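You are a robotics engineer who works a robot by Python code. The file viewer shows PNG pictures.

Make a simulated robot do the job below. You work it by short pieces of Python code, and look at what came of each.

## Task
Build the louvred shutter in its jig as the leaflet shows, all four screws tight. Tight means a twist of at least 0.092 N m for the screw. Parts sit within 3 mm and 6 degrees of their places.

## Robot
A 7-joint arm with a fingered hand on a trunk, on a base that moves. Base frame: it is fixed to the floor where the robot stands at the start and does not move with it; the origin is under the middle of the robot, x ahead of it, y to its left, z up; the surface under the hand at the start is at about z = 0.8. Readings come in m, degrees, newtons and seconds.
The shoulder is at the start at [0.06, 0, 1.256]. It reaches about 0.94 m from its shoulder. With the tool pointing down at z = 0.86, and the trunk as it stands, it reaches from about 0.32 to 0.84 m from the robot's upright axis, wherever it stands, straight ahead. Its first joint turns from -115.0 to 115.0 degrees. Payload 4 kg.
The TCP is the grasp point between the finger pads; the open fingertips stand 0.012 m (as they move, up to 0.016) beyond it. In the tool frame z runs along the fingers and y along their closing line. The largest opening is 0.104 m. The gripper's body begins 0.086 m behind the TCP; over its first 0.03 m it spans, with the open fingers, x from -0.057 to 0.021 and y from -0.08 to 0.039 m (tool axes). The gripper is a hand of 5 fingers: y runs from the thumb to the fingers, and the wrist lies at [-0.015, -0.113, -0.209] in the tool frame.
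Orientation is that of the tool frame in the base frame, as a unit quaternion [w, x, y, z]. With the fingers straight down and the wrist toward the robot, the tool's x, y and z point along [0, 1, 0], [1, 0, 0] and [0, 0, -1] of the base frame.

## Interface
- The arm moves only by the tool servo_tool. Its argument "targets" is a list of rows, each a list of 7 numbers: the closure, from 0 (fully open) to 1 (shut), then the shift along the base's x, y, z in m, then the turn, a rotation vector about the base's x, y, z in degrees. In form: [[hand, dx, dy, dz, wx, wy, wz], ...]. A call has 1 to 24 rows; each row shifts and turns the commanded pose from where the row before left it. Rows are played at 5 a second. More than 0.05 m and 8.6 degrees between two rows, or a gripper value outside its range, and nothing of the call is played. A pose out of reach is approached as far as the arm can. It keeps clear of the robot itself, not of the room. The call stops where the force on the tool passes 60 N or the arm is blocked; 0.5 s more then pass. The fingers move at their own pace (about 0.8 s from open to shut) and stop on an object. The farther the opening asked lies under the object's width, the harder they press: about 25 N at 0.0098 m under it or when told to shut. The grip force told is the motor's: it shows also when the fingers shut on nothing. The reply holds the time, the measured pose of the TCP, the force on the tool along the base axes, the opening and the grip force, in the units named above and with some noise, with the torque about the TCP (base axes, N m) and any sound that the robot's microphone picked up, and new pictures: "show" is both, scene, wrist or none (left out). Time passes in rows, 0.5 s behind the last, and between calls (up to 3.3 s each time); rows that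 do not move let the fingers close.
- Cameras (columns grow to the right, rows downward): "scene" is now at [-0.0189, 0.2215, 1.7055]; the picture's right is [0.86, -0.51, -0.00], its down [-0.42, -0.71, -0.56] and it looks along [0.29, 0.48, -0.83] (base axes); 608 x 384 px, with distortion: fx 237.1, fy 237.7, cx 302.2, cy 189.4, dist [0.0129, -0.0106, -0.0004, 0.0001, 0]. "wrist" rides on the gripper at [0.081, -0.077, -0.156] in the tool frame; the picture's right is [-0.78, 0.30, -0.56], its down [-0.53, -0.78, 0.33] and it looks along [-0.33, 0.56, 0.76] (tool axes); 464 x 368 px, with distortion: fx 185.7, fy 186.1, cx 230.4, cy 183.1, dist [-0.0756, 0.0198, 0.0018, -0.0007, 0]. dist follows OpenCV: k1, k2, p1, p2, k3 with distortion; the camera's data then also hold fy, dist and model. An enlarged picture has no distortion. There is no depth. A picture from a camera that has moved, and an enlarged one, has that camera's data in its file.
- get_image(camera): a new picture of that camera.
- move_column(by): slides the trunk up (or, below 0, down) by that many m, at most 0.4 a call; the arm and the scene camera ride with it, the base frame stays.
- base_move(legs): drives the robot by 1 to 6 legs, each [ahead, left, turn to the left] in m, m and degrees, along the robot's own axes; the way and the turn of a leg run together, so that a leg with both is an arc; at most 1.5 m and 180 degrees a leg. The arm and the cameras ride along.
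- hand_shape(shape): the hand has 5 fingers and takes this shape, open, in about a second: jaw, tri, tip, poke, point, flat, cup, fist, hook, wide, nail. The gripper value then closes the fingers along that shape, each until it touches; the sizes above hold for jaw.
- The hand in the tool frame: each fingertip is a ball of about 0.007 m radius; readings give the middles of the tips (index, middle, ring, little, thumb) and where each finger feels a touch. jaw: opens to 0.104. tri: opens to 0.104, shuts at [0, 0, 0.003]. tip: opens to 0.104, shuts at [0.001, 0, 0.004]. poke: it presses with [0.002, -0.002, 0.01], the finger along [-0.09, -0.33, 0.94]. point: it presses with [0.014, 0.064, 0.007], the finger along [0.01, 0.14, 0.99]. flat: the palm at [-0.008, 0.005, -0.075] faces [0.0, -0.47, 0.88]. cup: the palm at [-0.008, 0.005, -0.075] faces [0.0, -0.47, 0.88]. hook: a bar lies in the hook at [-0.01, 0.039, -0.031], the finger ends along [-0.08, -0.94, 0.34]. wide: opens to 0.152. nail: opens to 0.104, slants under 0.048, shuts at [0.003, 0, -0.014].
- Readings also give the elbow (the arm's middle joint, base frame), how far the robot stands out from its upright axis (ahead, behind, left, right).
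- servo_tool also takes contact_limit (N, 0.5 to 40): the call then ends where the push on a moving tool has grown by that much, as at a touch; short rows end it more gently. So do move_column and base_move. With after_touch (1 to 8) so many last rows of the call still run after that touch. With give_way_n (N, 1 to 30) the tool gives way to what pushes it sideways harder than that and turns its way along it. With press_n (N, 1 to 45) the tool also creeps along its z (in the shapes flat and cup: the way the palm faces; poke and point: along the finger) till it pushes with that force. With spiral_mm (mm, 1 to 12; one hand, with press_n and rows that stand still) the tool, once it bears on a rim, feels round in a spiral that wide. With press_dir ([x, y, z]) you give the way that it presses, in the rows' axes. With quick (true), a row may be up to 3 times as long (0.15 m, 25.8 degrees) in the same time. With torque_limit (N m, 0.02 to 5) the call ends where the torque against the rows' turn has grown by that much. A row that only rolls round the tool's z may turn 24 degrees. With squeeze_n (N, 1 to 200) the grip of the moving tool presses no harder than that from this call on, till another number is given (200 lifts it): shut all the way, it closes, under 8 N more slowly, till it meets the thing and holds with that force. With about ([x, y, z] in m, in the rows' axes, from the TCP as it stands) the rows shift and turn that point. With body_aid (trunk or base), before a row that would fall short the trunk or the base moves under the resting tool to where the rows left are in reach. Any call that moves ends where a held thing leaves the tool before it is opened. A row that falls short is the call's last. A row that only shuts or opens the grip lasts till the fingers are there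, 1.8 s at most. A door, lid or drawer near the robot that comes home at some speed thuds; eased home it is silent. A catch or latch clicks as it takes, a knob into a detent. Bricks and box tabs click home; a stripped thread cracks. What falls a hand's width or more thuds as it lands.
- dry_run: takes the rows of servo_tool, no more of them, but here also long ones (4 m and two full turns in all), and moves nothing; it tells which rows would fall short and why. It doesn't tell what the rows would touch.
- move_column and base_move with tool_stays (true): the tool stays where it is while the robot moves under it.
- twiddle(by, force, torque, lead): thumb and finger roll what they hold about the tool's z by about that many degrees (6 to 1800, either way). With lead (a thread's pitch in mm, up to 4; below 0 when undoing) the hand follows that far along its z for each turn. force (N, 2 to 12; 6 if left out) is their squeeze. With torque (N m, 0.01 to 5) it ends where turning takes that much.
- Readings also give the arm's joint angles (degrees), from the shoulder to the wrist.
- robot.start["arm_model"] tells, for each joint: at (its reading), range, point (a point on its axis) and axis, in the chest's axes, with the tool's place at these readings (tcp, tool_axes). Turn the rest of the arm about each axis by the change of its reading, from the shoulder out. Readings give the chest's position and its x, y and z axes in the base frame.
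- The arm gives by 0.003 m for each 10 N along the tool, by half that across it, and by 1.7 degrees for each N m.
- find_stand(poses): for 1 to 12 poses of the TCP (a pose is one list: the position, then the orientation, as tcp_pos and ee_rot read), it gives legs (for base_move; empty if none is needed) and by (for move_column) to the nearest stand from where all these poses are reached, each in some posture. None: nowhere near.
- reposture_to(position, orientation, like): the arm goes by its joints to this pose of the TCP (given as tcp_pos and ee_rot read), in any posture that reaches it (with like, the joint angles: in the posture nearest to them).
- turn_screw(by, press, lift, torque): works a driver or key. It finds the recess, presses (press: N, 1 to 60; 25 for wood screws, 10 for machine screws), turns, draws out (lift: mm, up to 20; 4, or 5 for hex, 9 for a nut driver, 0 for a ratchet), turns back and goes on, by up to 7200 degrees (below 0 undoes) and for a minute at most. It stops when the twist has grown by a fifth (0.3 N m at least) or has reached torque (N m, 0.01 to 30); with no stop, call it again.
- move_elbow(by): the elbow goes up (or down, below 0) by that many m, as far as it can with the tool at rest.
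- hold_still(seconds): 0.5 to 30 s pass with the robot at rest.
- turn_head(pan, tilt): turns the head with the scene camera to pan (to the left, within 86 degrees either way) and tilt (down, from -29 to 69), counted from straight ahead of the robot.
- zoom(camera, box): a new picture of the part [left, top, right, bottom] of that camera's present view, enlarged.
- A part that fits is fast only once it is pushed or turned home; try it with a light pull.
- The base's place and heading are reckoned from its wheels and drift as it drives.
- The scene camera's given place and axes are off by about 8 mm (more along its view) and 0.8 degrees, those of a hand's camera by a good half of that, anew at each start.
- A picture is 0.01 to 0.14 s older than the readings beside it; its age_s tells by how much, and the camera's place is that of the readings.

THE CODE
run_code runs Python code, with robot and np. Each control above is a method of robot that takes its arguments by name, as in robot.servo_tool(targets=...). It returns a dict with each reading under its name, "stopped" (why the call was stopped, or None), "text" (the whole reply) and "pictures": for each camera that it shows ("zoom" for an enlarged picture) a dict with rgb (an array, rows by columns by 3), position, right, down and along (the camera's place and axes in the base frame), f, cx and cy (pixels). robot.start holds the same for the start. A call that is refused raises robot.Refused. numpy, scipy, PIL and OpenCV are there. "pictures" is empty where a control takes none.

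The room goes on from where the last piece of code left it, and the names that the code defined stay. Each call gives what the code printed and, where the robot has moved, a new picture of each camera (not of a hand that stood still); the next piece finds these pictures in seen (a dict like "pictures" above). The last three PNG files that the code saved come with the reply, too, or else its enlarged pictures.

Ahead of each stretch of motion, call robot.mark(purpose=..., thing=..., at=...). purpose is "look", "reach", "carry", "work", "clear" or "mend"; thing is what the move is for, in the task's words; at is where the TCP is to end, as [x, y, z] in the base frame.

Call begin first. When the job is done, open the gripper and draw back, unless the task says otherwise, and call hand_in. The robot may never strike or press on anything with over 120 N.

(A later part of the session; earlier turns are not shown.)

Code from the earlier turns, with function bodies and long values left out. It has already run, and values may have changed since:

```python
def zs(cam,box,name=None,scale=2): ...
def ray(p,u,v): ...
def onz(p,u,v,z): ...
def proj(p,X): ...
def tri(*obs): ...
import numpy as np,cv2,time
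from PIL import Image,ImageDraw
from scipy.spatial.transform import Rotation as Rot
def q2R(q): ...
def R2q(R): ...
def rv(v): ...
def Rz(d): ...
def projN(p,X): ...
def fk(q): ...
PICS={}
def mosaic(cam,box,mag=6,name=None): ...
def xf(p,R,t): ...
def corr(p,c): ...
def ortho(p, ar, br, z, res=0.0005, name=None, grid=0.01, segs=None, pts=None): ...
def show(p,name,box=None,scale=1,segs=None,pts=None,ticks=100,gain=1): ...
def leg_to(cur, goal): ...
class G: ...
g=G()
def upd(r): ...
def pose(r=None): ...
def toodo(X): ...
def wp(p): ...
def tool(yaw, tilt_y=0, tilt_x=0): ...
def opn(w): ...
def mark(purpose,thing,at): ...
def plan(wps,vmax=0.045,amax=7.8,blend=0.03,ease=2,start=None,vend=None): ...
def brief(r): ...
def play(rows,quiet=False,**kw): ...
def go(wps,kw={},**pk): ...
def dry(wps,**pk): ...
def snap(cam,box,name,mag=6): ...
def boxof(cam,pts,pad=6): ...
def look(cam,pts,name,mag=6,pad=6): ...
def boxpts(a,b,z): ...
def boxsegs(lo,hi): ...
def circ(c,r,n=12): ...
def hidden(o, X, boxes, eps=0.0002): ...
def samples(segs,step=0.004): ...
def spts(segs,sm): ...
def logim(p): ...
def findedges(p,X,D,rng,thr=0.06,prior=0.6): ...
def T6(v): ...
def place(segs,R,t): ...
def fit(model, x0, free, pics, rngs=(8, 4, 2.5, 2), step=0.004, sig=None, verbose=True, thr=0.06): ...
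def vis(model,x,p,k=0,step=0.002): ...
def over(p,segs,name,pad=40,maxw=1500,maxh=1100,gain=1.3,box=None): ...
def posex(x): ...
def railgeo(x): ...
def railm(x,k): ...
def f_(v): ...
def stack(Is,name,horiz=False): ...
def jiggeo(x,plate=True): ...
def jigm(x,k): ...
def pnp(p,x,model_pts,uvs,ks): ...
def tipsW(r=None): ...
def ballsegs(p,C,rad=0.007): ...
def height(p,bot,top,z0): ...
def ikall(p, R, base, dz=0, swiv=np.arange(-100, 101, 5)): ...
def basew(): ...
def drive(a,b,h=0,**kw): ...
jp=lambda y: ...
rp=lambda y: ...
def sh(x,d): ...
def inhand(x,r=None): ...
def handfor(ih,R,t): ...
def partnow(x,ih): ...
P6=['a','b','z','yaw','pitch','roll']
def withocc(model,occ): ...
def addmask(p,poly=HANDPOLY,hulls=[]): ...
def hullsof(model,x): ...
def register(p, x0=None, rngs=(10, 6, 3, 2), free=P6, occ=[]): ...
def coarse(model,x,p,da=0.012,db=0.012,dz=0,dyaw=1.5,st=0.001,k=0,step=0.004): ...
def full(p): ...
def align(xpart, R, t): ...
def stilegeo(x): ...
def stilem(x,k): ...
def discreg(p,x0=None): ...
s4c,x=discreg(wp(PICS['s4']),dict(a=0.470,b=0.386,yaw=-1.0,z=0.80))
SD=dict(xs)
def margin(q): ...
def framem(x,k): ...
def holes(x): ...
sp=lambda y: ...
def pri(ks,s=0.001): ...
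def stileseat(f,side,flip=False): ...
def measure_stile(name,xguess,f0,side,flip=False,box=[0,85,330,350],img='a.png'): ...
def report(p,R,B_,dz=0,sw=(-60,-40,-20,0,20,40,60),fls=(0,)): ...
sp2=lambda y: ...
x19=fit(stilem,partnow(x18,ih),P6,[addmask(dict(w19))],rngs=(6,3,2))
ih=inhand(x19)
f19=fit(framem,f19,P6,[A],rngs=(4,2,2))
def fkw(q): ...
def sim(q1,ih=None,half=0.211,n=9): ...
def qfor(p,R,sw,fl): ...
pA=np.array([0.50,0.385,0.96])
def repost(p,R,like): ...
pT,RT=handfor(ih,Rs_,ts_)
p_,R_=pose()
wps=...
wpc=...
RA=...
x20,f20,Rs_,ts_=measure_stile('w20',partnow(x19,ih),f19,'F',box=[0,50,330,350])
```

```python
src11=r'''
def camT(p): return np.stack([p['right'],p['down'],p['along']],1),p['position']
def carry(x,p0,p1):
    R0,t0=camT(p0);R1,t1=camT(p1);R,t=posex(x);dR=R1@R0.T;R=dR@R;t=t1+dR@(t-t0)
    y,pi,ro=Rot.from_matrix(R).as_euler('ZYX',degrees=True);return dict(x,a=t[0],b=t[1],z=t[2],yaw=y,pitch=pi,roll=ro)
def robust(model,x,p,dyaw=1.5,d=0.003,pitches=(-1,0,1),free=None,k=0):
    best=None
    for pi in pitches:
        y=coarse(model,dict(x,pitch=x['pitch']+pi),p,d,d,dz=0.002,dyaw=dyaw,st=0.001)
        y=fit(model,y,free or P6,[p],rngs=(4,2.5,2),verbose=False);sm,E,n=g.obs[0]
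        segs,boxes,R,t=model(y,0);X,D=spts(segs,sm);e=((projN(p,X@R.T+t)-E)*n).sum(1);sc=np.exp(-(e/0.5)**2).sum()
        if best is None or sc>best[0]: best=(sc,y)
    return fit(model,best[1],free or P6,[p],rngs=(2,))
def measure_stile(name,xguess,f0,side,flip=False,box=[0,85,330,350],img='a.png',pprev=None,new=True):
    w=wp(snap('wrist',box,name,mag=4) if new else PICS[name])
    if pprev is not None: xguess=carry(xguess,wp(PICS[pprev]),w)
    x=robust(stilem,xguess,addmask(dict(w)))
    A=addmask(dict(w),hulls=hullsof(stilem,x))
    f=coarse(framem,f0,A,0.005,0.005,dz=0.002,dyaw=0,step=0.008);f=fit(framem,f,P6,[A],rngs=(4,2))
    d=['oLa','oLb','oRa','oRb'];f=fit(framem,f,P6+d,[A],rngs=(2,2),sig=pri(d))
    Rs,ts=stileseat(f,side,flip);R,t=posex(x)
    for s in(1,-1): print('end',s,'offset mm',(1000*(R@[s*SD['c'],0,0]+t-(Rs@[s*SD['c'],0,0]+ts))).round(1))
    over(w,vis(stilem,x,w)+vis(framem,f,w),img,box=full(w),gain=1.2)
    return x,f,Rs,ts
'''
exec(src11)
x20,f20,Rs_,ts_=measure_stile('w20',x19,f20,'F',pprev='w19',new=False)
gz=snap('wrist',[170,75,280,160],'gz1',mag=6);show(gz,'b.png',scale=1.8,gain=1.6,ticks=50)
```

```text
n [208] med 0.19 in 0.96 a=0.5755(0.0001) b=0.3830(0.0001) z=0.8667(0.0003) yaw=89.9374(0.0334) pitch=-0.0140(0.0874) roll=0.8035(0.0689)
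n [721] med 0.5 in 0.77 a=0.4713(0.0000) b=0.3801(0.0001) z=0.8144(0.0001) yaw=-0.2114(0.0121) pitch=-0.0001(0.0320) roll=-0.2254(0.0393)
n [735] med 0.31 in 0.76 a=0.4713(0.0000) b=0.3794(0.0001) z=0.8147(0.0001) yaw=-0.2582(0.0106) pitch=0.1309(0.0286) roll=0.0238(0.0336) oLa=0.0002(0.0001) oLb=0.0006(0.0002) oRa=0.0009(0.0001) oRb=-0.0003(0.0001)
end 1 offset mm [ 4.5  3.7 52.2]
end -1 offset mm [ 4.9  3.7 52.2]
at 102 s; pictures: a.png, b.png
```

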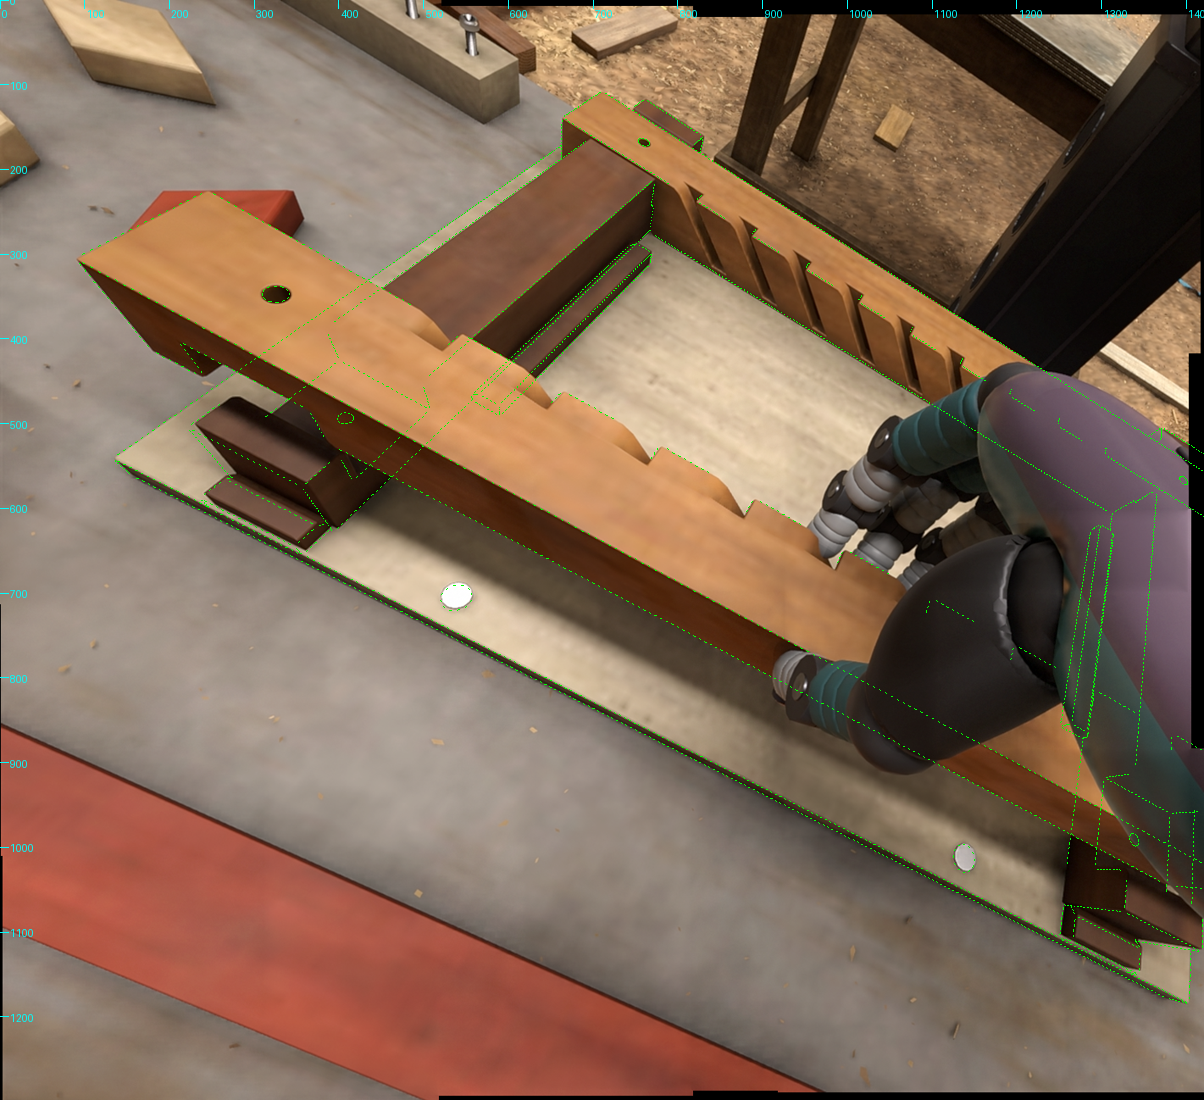

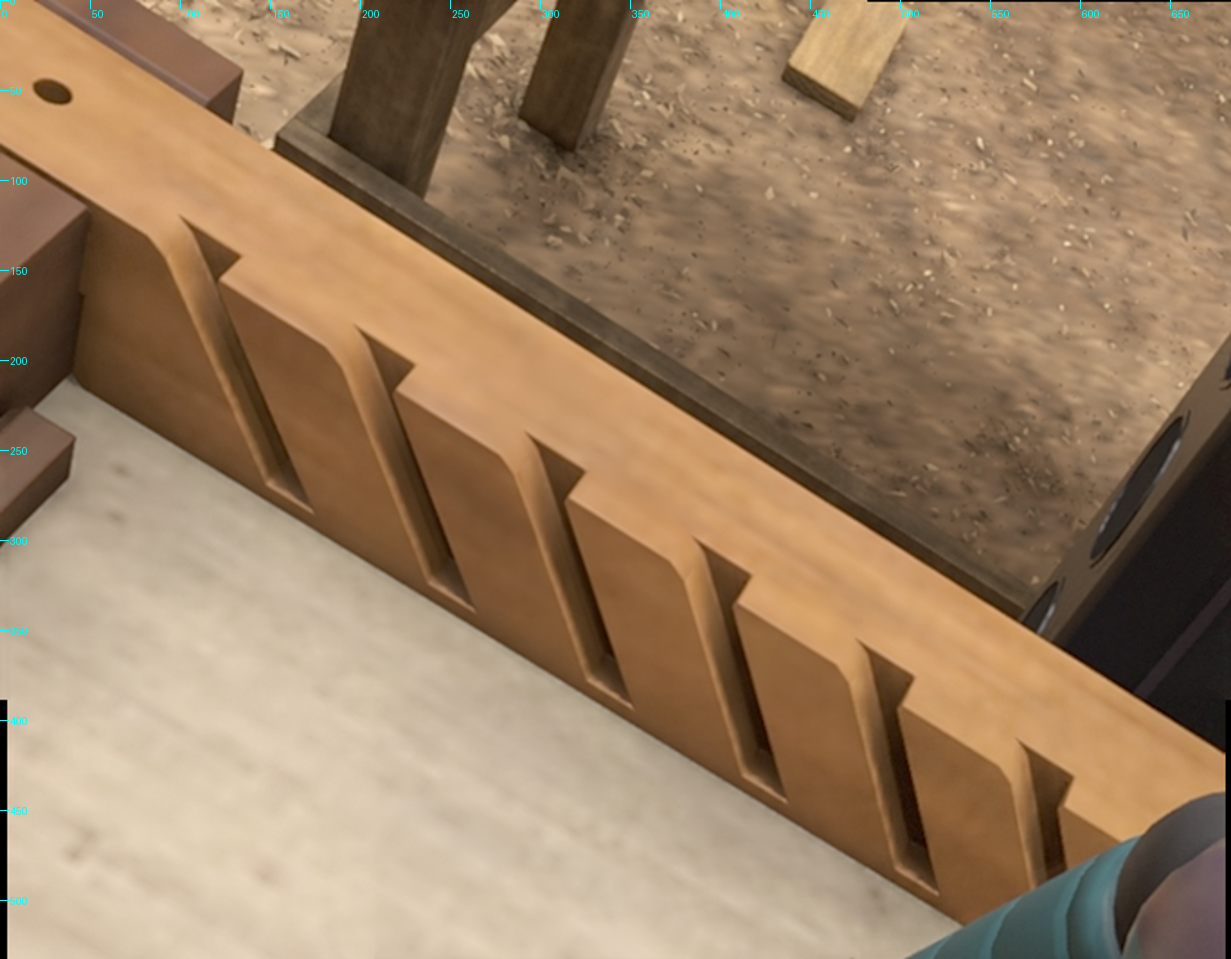

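```python
pT,RT=align(x20,Rs_,ts_);print(pT-pose()[0])
mark('carry','stile',pT)
r=play(plan([(pT+[0,0,0.042],RT),(pT+[0,0,0.024],)],vmax=0.005,ease=0,blend=0.002),contact_limit=5)
x21,f21,Rs_,ts_=measure_stile('w21',x20,f20,'F',pprev='w20',box=[0,50,330,350])
gz=snap('wrist',[170,60,280,160],'gz2',mag=6)
```

```text
[-0.005  -0.0038 -0.0522]
t 103.7 p [0.5693 0.3732 0.8658] y [-0.998 -0.064  0.002] z [ 0.012 -0.225 -0.974] F [-0.3  0.3 -3.3] M [-0.05  0.02 -0.03] open 0.0244 grip 25.6 q [-13.2, 94.9, -57.5, 52.1, -138.8, -86.5, -26.1] | stop: None | touch: [[0.0068, 0.0174, 0.0041], [-0.0115, 0.0153, 0.004], [-0.0286, 0.0141, 0.0013], [-0.0417, 0.0131, -0.0119], [-0.0014, -0.0189, 0.003]] ; joints allow a turn about the tool's z of: [360.0, -140.0]
n [206] med 0.18 in 0.9 a=0.5709(0.0001) b=0.3795(0.0001) z=0.8378(0.0003) yaw=89.7025(0.0315) pitch=0.0674(0.0853) roll=-0.1183(0.0690)
n [736] med 0.43 in 0.78 a=0.4708(0.0000) b=0.3796(0.0001) z=0.8129(0.0001) yaw=-0.2231(0.0105) pitch=0.2301(0.0258) roll=0.1443(0.0221)
n [764] med 0.41 in 0.78 a=0.4708(0.0000) b=0.3791(0.0001) z=0.8131(0.0001) yaw=-0.2337(0.0104) pitch=0.2420(0.0267) roll=0.2633(0.0288) oLa=0.0003(0.0002) oLb=0.0001(0.0003) oRa=0.0008(0.0001) oRb=0.0001(0.0001)
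end 1 offset mm [ 1.1  0.5 24.1]
end -1 offset mm [ 0.2  0.5 26.2]
at 104 s; pictures: scene, wrist, a.png
```

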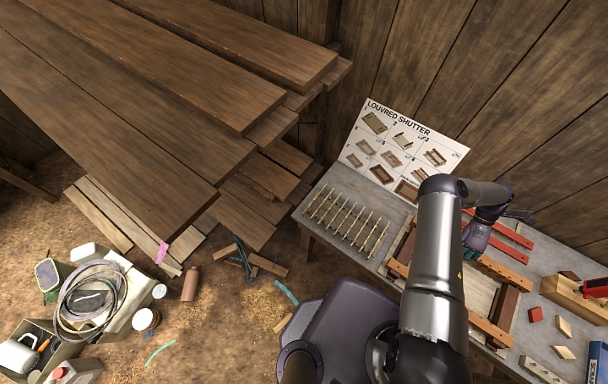

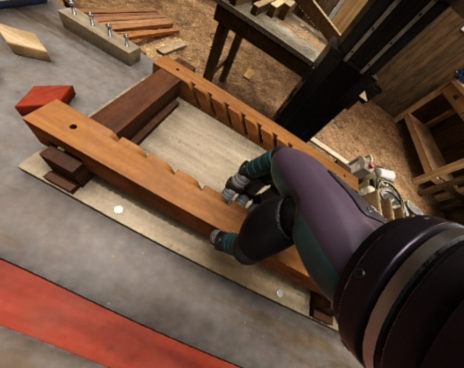

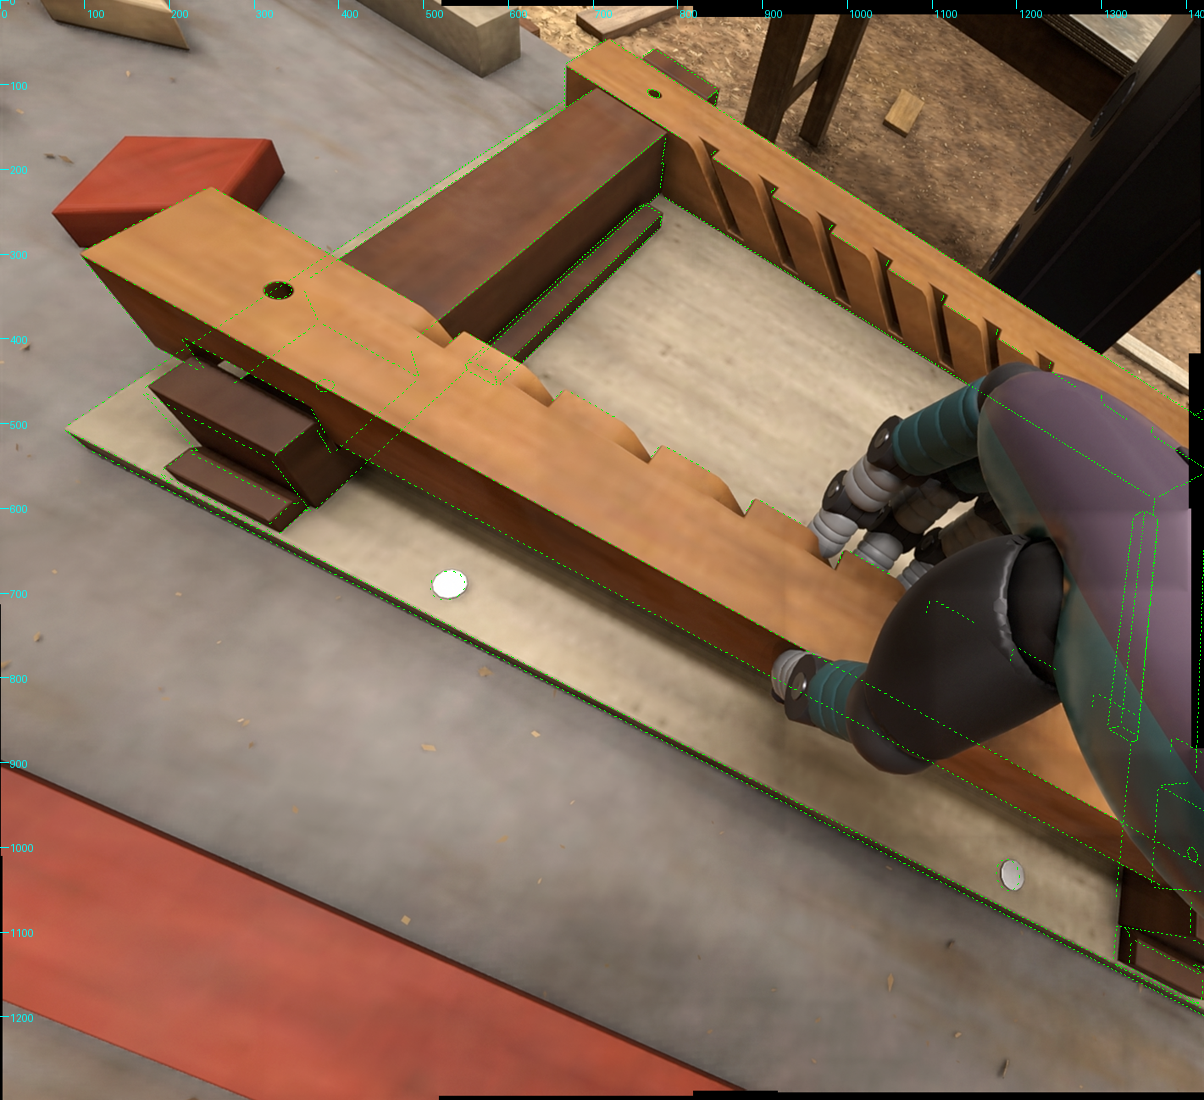

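```python
pT,RT=align(x21,Rs_,ts_);p_,R_=pose();pT[:2]=(pT[:2]+p_[:2])/2;print(pT-p_)
mark('work','stile',pT)
r=play(plan([(pT+[0,0,0.021],RT),(pT+[0,0,-0.004],)],vmax=0.004,ease=0,blend=0.001),contact_limit=11)
print(pose()[0]-pT)
w22=wp(snap('wrist',[0,40,330,350],'w22',mag=4));show(w22,'a.png',scale=0.9,gain=1.3)
gz=snap('wrist',[170,50,300,150],'gz3',mag=6)
```

```text
[-0.0002 -0.0004 -0.0252]
t 105.6 p [0.5687 0.3732 0.8516] y [-0.997 -0.071  0.008] z [ 0.008 -0.221 -0.975] F [-2.6  3.1  0.5] M [-0.11  0.01  0.05] open 0.025 grip 25.5 q [-12.4, 96.7, -57.2, 50.0, -138.5, -86.4, -25.7] | stop: stopped in row 7: the force on the tool changed by as much as was asked; the commanded pose now lies on the row's line, as far along as the tool got | touch: [[0.0067, 0.0172, 0.0042], [-0.0106, 0.0149, 0.0048], [-0.0283, 0.0138, 0.0003], [-0.0423, 0.0131, -0.0123], [-0.0003, -0.0189, 0.0034]] ; joints allow a turn about the tool's z of: [360.0, -140.0] ; stopped in row 7: the force on the tool changed by as much as was asked; the commanded pose now lies on the row's line, as far along as the tool got
[-0.0004  0.0003  0.011 ]
at 106 s; pictures: scene, wrist, a.png
```

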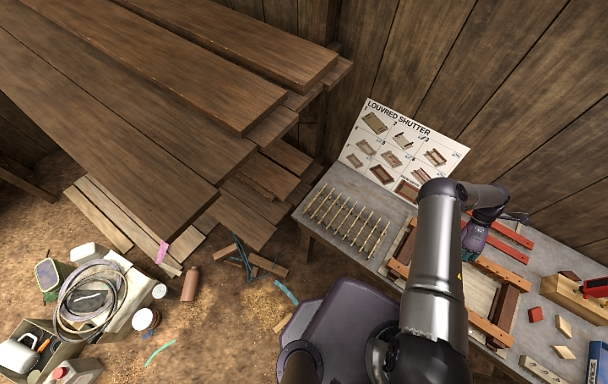

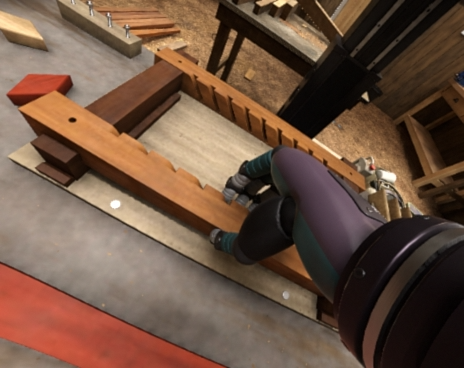

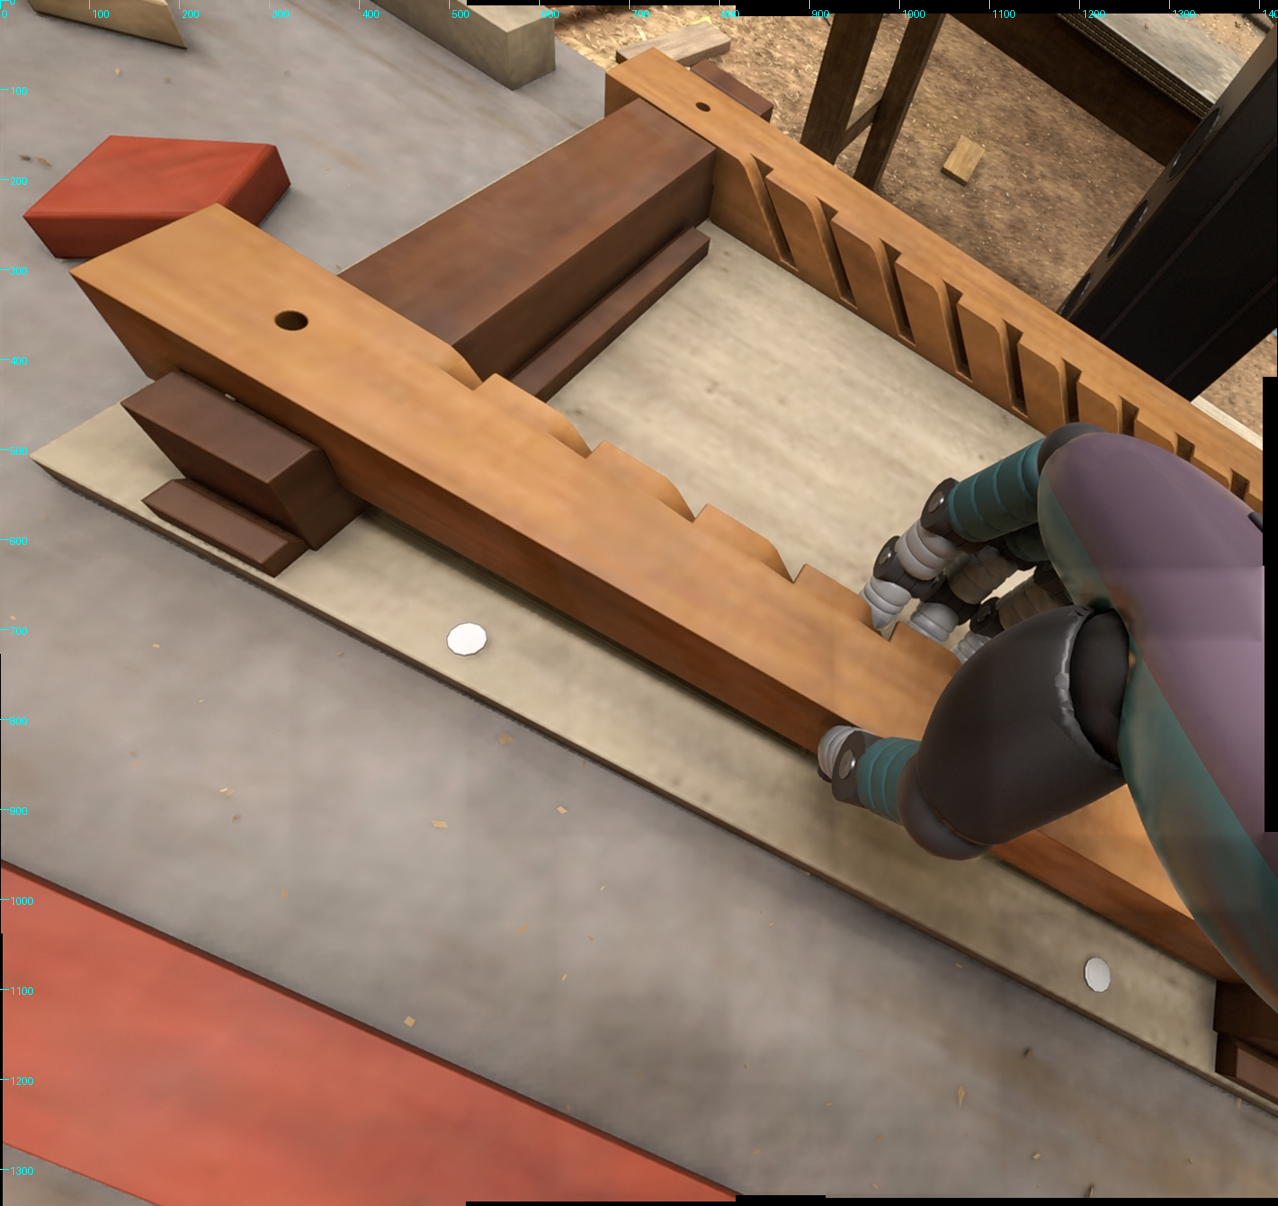

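```python
x22,f22,Rs_,ts_=measure_stile('w22',dict(x21),f21,'F',pprev='w21',new=False)
print(g.log[-1])
```

```text
n [181] med 0.29 in 0.83 a=0.5711(0.0002) b=0.3767(0.0001) z=0.8272(0.0004) yaw=89.4102(0.0591) pitch=1.2338(0.1480) roll=-0.2799(0.0734)
n [740] med 0.46 in 0.79 a=0.4717(0.0000) b=0.3788(0.0001) z=0.8158(0.0001) yaw=-0.1992(0.0096) pitch=0.0555(0.0257) roll=0.1203(0.0256)
n [714] med 0.39 in 0.78 a=0.4717(0.0000) b=0.3787(0.0001) z=0.8159(0.0001) yaw=-0.2071(0.0094) pitch=0.0243(0.0222) roll=0.1682(0.0249) oLa=0.0003(0.0002) oLb=-0.0000(0.0002) oRa=0.0010(0.0001) oRb=0.0003(0.0001)
end 1 offset mm [ 1.4 -2.   7.1]
end -1 offset mm [-1.7 -1.9 15.7]
time: 105.6
tcp_pos: [0.3597, 0.5773, 0.8516]
ee_rot: [0.06, 0.856, -0.505, 0.094]
ft_force: [-3.7, 1.7, 0.5]
torque: [-0.1, -0.04, 0.05]
opening: 0.025
grasp_force: 25.5
shape: jaw
fingertips: [[0.0069, 0.0209, 0.0038], [-0.0106, 0.0199, 0.0046], [-0.028, 0.0189, 0.001], [-0.043, 0.0173, -0.0122], [-0.0011, -0.0229, 0.0023]]
touch: [[0.0067, 0.0172, 0.0042], [-0.0106, 0.0149, 0.0048], [-0.0283, 0.0138, 0.0003], [-0.0423, 0.0131, -0.0123], [-0.0003, -0.0189, 0.0034]]
joint angles: [-12.4, 96.7, -57.2, 50.0, -138.5, -86.4, -25.7]
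elbow: [0.1305, 0.7393, 1.2247]
joints allow a turn about the tool's z of: [360.0, -140.0]
trunk travel left (down, up): [-0.844, 0.146]
robot x, y, heading: [-0.2064, 0.5029, 25.0]
stands out: [0.714, 0.276, 0.279, 0.276]
chest position: [-0.2009, 0.5053, 1.2631]
chest axes: [[0.9069, 0.4213, -0.0019], [-0.4213, 0.9069, -0.001], [0.0013, 0.0017, 1.0]]
head pan, tilt: [35.0, 60.1]
stopped in row 7: the force on the tool changed by as much as was asked; the commanded pose now lies on the row's line, as far along as the tool got
at 106 s; pictures: a.png
```

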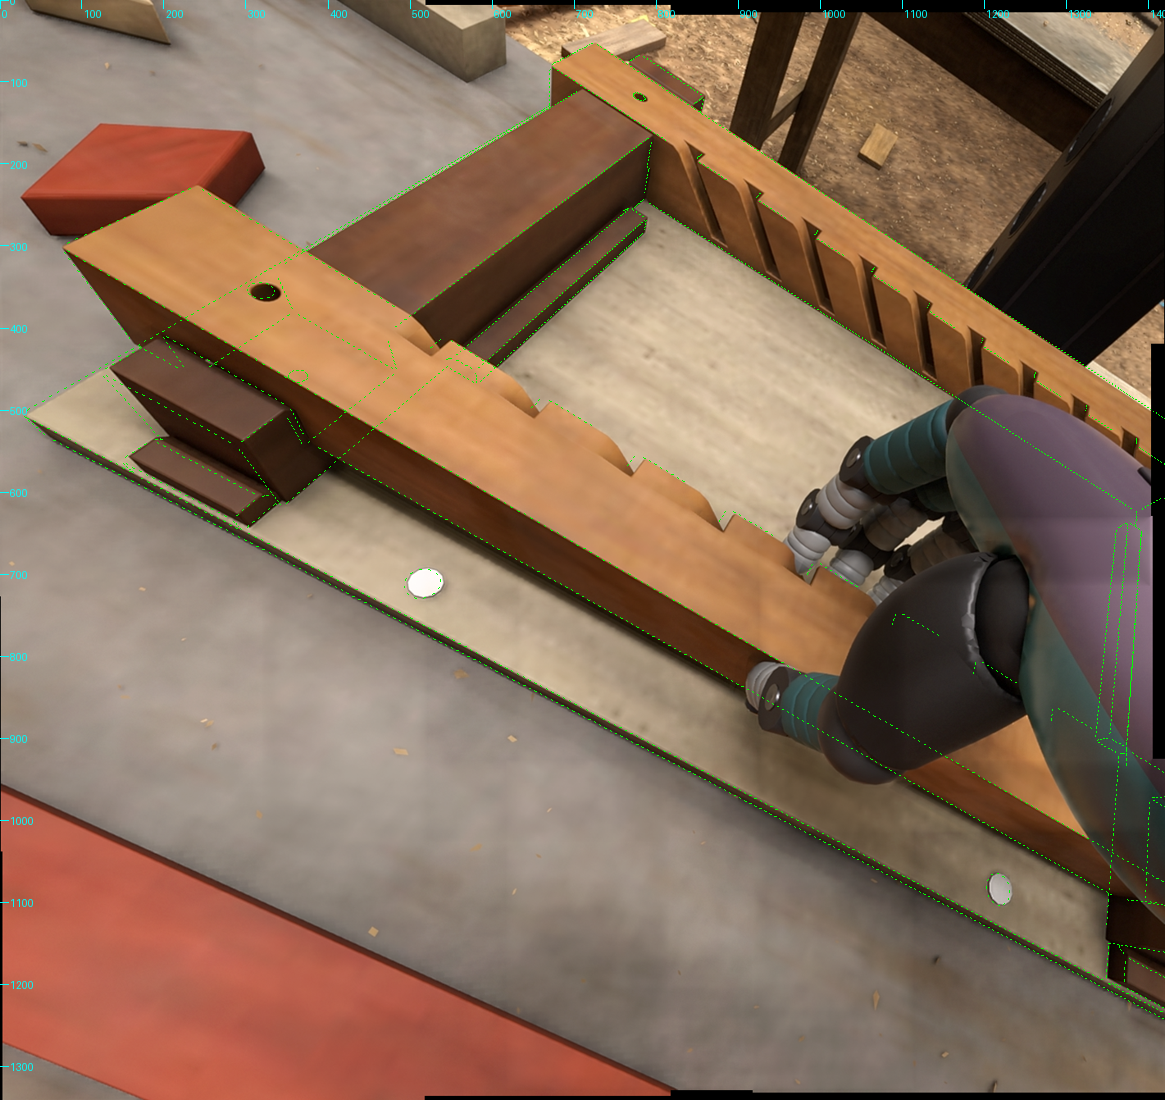

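```python
p_,R_=pose()
mark('work','stile',p_+[-0.0008,0.001,-0.011])
r=play(plan([(p_+[-0.0008,0.0011,0.0003],),(p_+[-0.0008,0.0011,-0.015],)],vmax=0.003,ease=0,blend=0.0005),contact_limit=11)
print(pose()[0]-p_)
w23=wp(snap('wrist',[0,40,330,350],'w23',mag=4));show(w23,'a.png',scale=0.9,gain=1.3)
mj=look('scene',boxpts([0.33,0.62],[0.15,0.62],[0.8,0.85]),'s7')
show(mj,'b.png',scale=1.2,gain=1.3,ticks=0)
```

```text
t 107.7 p [0.5683 0.3743 0.8429] y [-0.997 -0.074  0.008] z [ 0.008 -0.217 -0.976] F [-1.9 -0.1  1. ] M [ 0.01 -0.    0.07] open 0.0252 grip 25.2 q [-11.9, 97.7, -57.0, 49.0, -138.2, -86.0, -25.3] | stop: stopped in row 6: the force on the tool changed by as much as was asked; the commanded pose now lies on the row's line, as far along as the tool got | touch: [[0.0065, 0.0166, 0.0034], [-0.0112, 0.0151, 0.0043], [-0.0262, 0.0143, 0.0014], [-0.0414, 0.0123, -0.012], [0.0001, -0.0189, 0.003]] ; joints allow a turn about the tool's z of: [360.0, -140.0] ; stopped in row 6: the force on the tool changed by as much as was asked; the commanded pose now lies on the row's line, as far along as the tool got
[-0.0003  0.0012 -0.0087]
at 108 s; pictures: scene, wrist, a.png, b.png
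```

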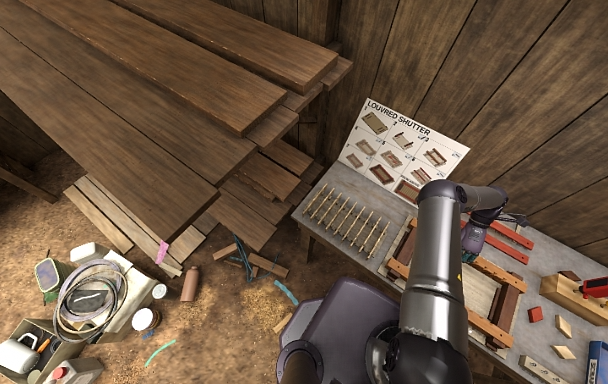

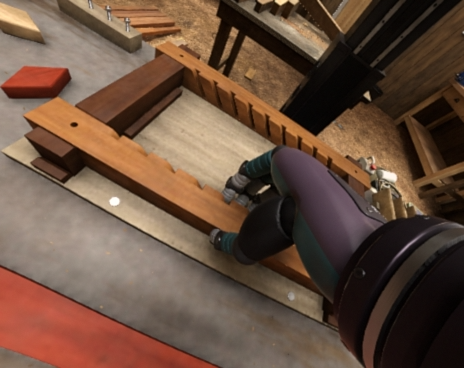

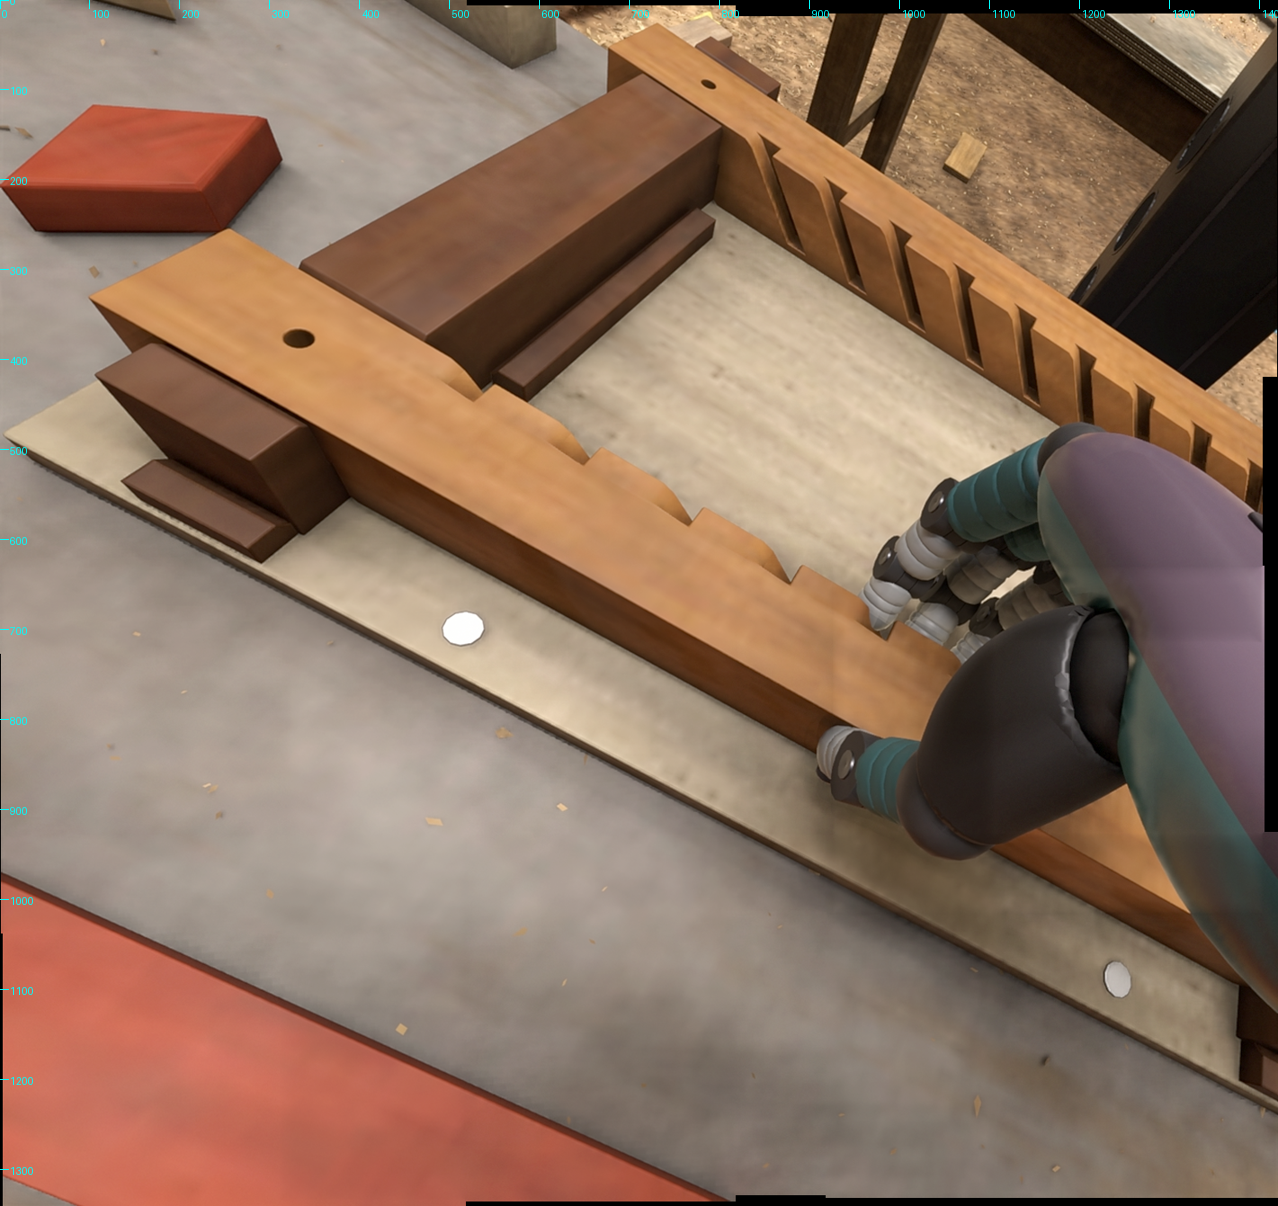

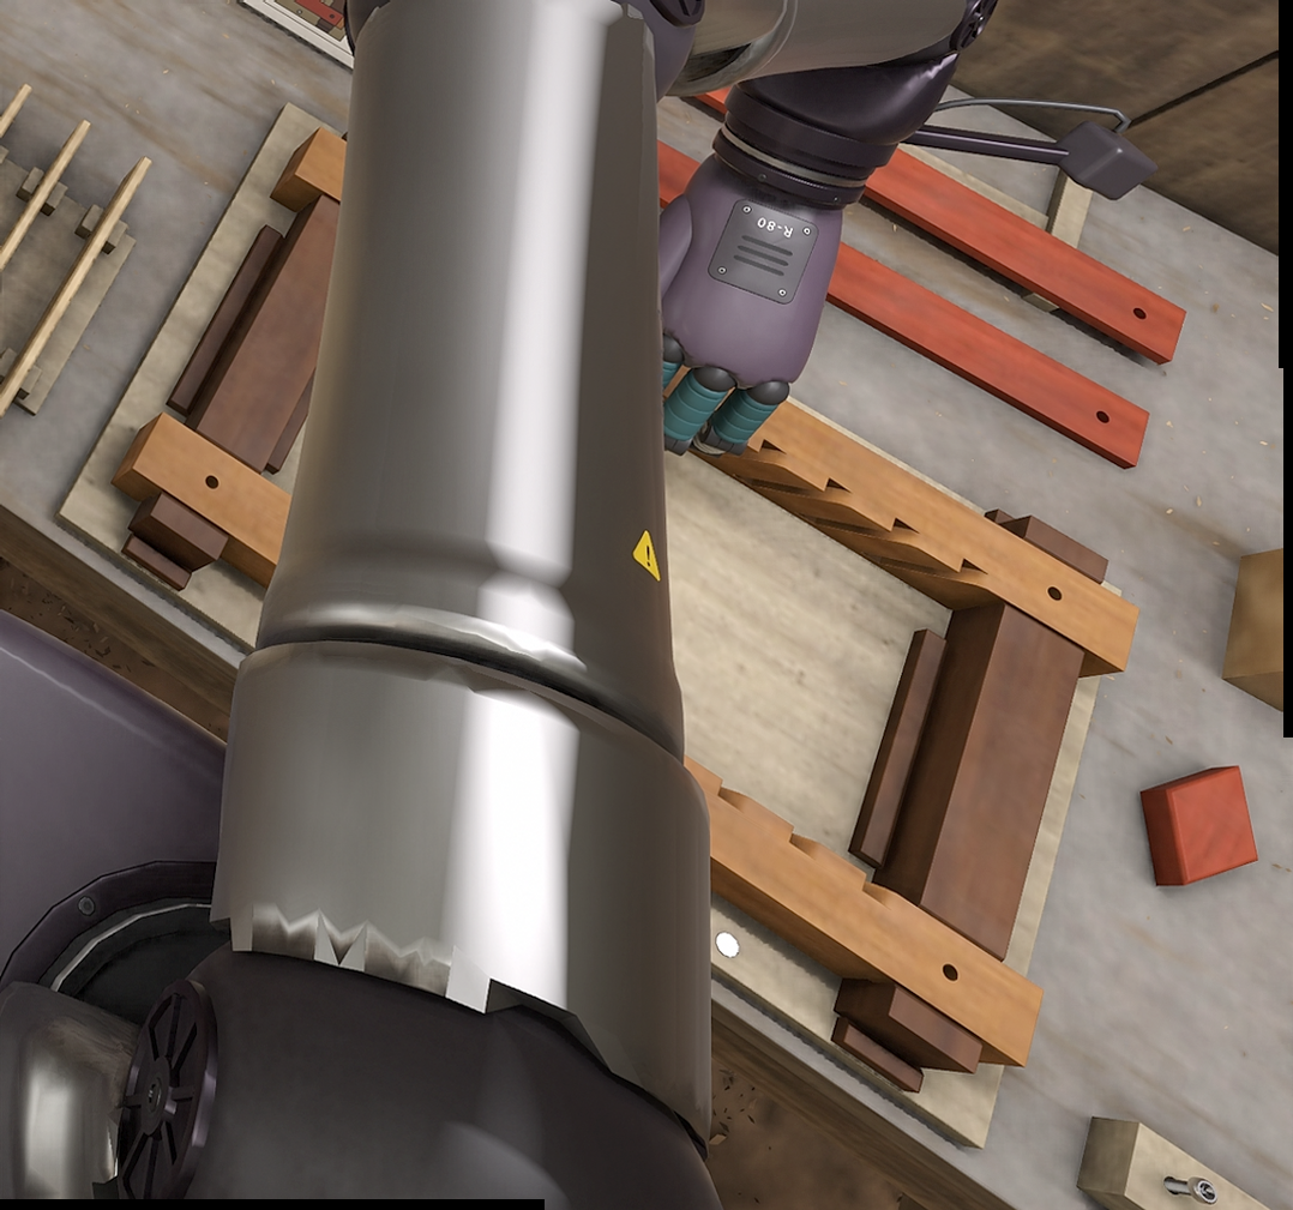

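```python
def rect(p,O,ex,ey,xr,yr,res,name,grid=0.005,gain=1.5,lines=[]):
    xs_=np.arange(xr[0],xr[1],res);ys=np.arange(yr[1],yr[0],-res);yy,xx=np.meshgrid(ys,xs_,indexing='ij')
    X=np.array(O)+xx[...,None]*np.array(ex)+yy[...,None]*np.array(ey);uv=projN(p,X.reshape(-1,3)).reshape(*xx.shape,2).astype(np.float32)
    im=cv2.remap(p['rgb'],uv[...,0],uv[...,1],cv2.INTER_CUBIC);im=(255*(im/255.)**(1/gain)).astype(np.uint8);I=Image.fromarray(im);d=ImageDraw.Draw(I)
    T=lambda x,y:((x-xr[0])/res,(yr[1]-y)/res)
    for x in np.arange(np.ceil(xr[0]/grid)*grid,xr[1],grid): X_=T(x,0)[0];d.line([X_,0,X_,8],fill='cyan');d.text((X_-10,10),'%.0f'%(x*1000),fill='cyan')
    for y in np.arange(np.ceil(yr[0]/grid)*grid,yr[1],grid): Y_=T(0,y)[1];d.line([0,Y_,8,Y_],fill='cyan');d.text((10,Y_-5),'%.0f'%(y*1000),fill='cyan')
    for l in lines: d.line([*T(*l[0]),*T(*l[1])],fill='lime')
    if name: I.save(name)
    return I
gz=wp(snap('wrist',[140,35,300,150],'gz4',mag=6))
f23=dict(f22,oF=1)
f23=coarse(framem,f23,addmask(dict(w23)),0.004,0.004,dz=0.004,dyaw=0,step=0.008);f23=fit(framem,f23,P6,[addmask(dict(w23))],rngs=(4,2))
d=['oNa','oNb','oFa','oFb','oRa','oRb','oFz'];f23=fit(framem,f23,P6+d,[addmask(dict(w23))],rngs=(2,2),sig=pri(d))
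Rf,tf=posex(f23)
xn=dict(SD,**dict(zip('abz',Rf@[-f23['rc']+f23['oNa'],f23['oNb'],0]+tf)),yaw=90+f23['yaw'],pitch=-f23['roll'],roll=f23['pitch'])
xn=fit(stilem,xn,['a','b','z'],[addmask(dict(gz))],rngs=(4,2))
Rn,tn=posex(xn)
I1=rect(gz,tn+Rn@[0,-SD['W']/2,0],Rn[:,0],Rn[:,2],[-0.16,-0.02],[-0.005,0.045],0.0001,None)
I2=rect(gz,tn+Rn@[0,0,SD['H']],Rn[:,0],Rn[:,1],[-0.16,-0.02],[-0.022,0.02],0.0001,None)
stack([I1,I2],'a.png')
```

```text
n [893] med 0.59 in 0.66 a=0.4714(0.0000) b=0.3804(0.0000) z=0.8156(0.0001) yaw=-0.2289(0.0097) pitch=-0.2270(0.0168) roll=0.0483(0.0231)
n [869] med 0.36 in 0.87 a=0.4714(0.0000) b=0.3804(0.0000) z=0.8158(0.0001) yaw=-0.2255(0.0116) pitch=0.0606(0.0253) roll=0.0522(0.0205) oNa=0.0015(0.0001) oNb=0.0008(0.0001) oFa=-0.0007(0.0001) oFb=-0.0002(0.0001) oRa=0.0008(0.0001) oRb=0.0005(0.0001) oFz=-0.0007(0.0001)
n [193] med 0.39 in 0.87 a=0.3750(0.0002) b=0.3822(0.0001) z=0.8166(0.0002)
at 108 s; pictures: a.png
```

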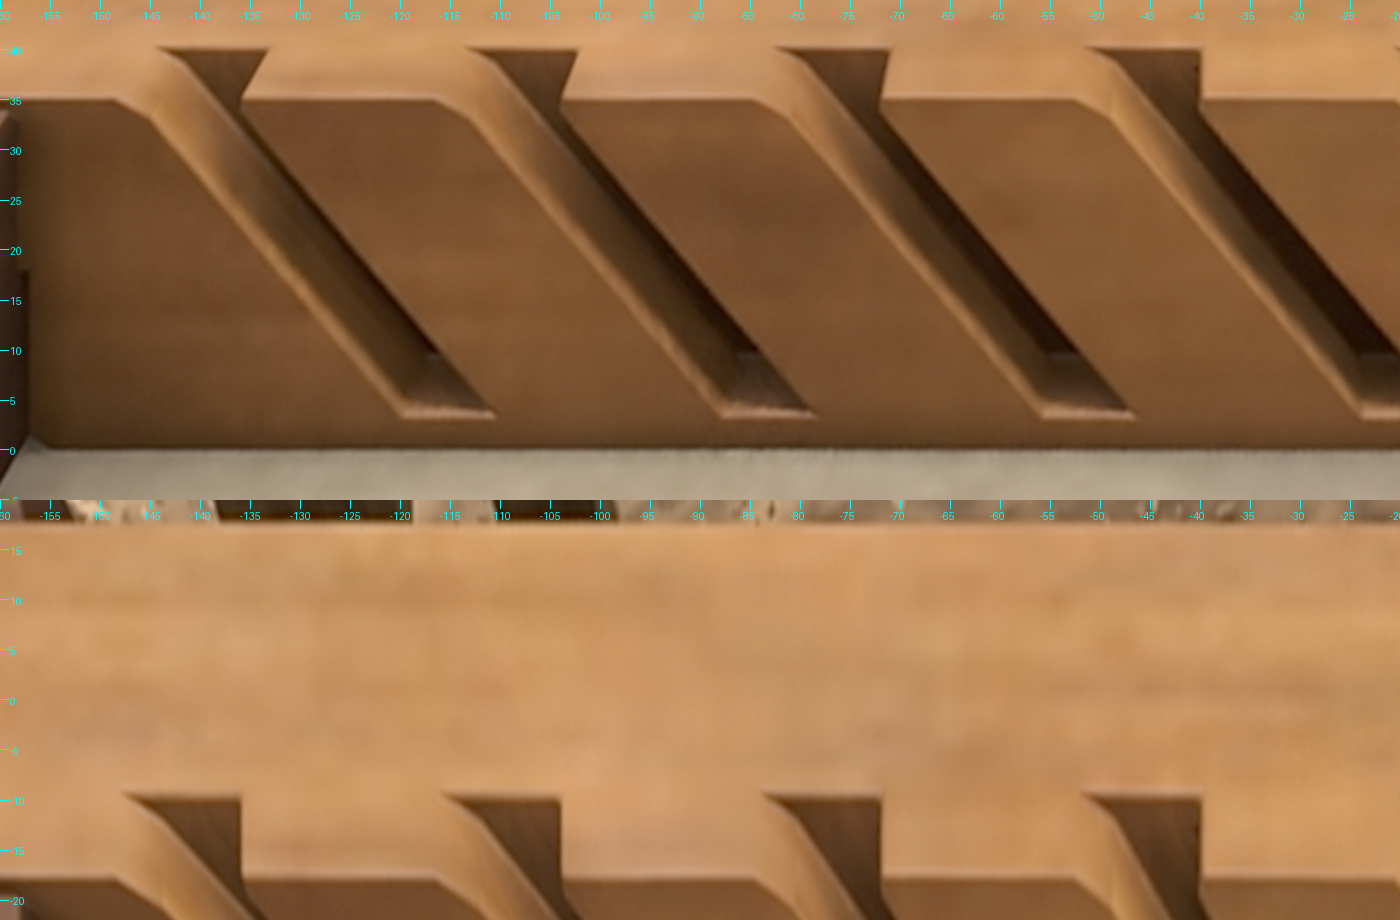

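```python
src12=r'''
def slatgeo(x):
    # x along the length, y across the thickness, z up the width; origin: middle of the bottom edge
    lo,hi=[-x['L']/2,-x['T']/2,0],[x['L']/2,x['T']/2,x['H']]
    return boxsegs(lo,hi),[(lo,hi)]
def slatm(x,k): return (*slatgeo(x),*posex(x))
def rackm(x,k):
    S=[];B=[]
    for i in x['ids']:
        s,b=slatgeo(x);t=np.array([0,i*x['p'],0]);S+=place(s,np.eye(3),t);B+=[(np.array(lo)+t,np.array(hi)+t) for lo,hi in b]
    return S,B,*posex(x)
'''
exec(src12)
xk=dict(a=0.4345,b=0.6535,z=0.805,yaw=0,pitch=0,roll=0,L=0.175,T=0.006,H=0.036,p=0.0372,ids=list(range(9)))
xk=coarse(rackm,xk,s4c,0.008,0.006,dz=0.004,dyaw=0.5,step=0.008)
xk=fit(rackm,xk,['a','b','z','yaw','L','T','H','p'],[s4c],rngs=(3,2,2),sig=pri(['T'],0.001))
over(s4c,vis(rackm,xk,s4c),'a.png',gain=1.2)
B_=basew();print(B_)
for fl in(0,1):
    for b_ in(0.655,0.955): print('rack',fl,b_,end=' ');report([0.435,b_,0.837],tool(-87,0),B_,fls=(fl,))
    for b_ in(0.50,0.225): print('ins ',fl,b_,end=' ');report([0.472,b_,0.86],tool(-87,0,40),B_,fls=(fl,))
```

```text
n [1531] med 0.16 in 0.94 a=0.4553(0.0520) b=0.6726(0.0247) z=0.7533(0.1119) yaw=-0.0415(0.0193) L=0.1870(0.0219) T=0.0060(0.0007) H=0.0346(0.0041) p=0.0394(0.0046)
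(np.float64(0.0236679584408434), np.float64(0.5430542585628461), np.float64(0.1999999999999993))
rack 0 0.655 D 0.453  |-60 q2=87 q5=44 q6=43 q7=98 |-40 q2=77 q5=15 q6=35 q7=118 |-20 q2=70 q5=-18 q6=36 q7=144 |0 q2=67 q5=-47 q6=44 q7=164 |20! q2=70 q5=-66 q6=57 q7=175 |40! q2=77 q5=-81 q6=72 q7=179 |60! q2=87 q5=-94 q6=87 q7=-179
rack 0 0.955 D 0.656  |-60 q2=97 q5=38 q6=86 q7=133 |-40 q2=92 q5=18 q6=82 q7=139 |-20 q2=89 q5=0 q6=81 q7=146 |0 q2=88 q5=-20 q6=83 q7=153 |20 q2=89 q5=-39 q6=86 q7=159 |40 q2=92 q5=-58 q6=91 q7=163 |60 q2=97 q5=-77 q6=98 q7=166
ins  0 0.5 D 0.420  |-60 q2=82 q5=93 q6=56 q7=13 |-40 q2=70 q5=80 q6=40 q7=14 |-20 q2=62 q5=59 q6=25 q7=24 |0 q2=59 q5=11 q6=15 q7=62 |20 q2=62 q5=-48 q6=20 q7=112 |40 q2=70 q5=-75 q6=35 q7=128 |60 q2=82 q5=-89 q6=50 q7=131
ins  0 0.225 D 0.549  |-60 q2=86 q5=77 q6=61 q7=3 |-40 q2=77 q5=58 q6=49 q7=9 |-20 q2=71 q5=34 q6=40 q7=21 |0 q2=68 q5=3 q6=36 q7=40 |20 q2=71 q5=-27 q6=39 q7=59 |40 q2=77 q5=-53 q6=47 q7=73 |60 q2=86 q5=-73 q6=58 q7=80
rack 1 0.655 D 0.453  |-60 q2=87 q5=-135 q6=-43 q7=-81 |-40! q2=77 q5=-164 q6=-35 q7=-61 |-20! q2=70 q5=161 q6=-36 q7=-35 |0 q2=67 q5=132 q6=-44 q7=-15 |20 q2=70 q5=113 q6=-57 q7=-4 |40 q2=77 q5=98 q6=-72 q7=0 |60 q2=87 q5=85 q6=-87 q7=0
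rack 1 0.955 D 0.656  |-60 q2=97 q5=-141 q6=-86 q7=-46 |-40! q2=92 q5=-161 q6=-82 q7=-40 |-20! q2=89 q5=179 q6=-81 q7=-33 |0 q2=88 q5=159 q6=-83 q7=-26 |20 q2=89 q5=140 q6=-86 q7=-20 |40 q2=92 q5=121 q6=-91 q7=-16 |60 q2=97 q5=102 q6=-98 q7=-13
ins  1 0.5 D 0.420  |-60 q2=82 q5=-86 q6=-56 q7=-166 |-40 q2=70 q5=-99 q6=-40 q7=-165 |-20 q2=62 q5=-120 q6=-25 q7=-155 |0! q2=59 q5=-168 q6=-15 q7=-117 |20 q2=62 q5=131 q6=-20 q7=-67 |40 q2=70 q5=104 q6=-35 q7=-51 |60 q2=82 q5=90 q6=-50 q7=-48
ins  1 0.225 D 0.549  |-60! q2=86 q5=-102 q6=-61 q7=-176 |-40! q2=77 q5=-121 q6=-49 q7=-170 |-20 q2=71 q5=-145 q6=-40 q7=-158 |0! q2=68 q5=-176 q6=-36 q7=-139 |20 q2=71 q5=152 q6=-39 q7=-120 |40 q2=77 q5=126 q6=-47 q7=-106 |60 q2=86 q5=106 q6=-58 q7=-99
at 108 s; pictures: a.png
```

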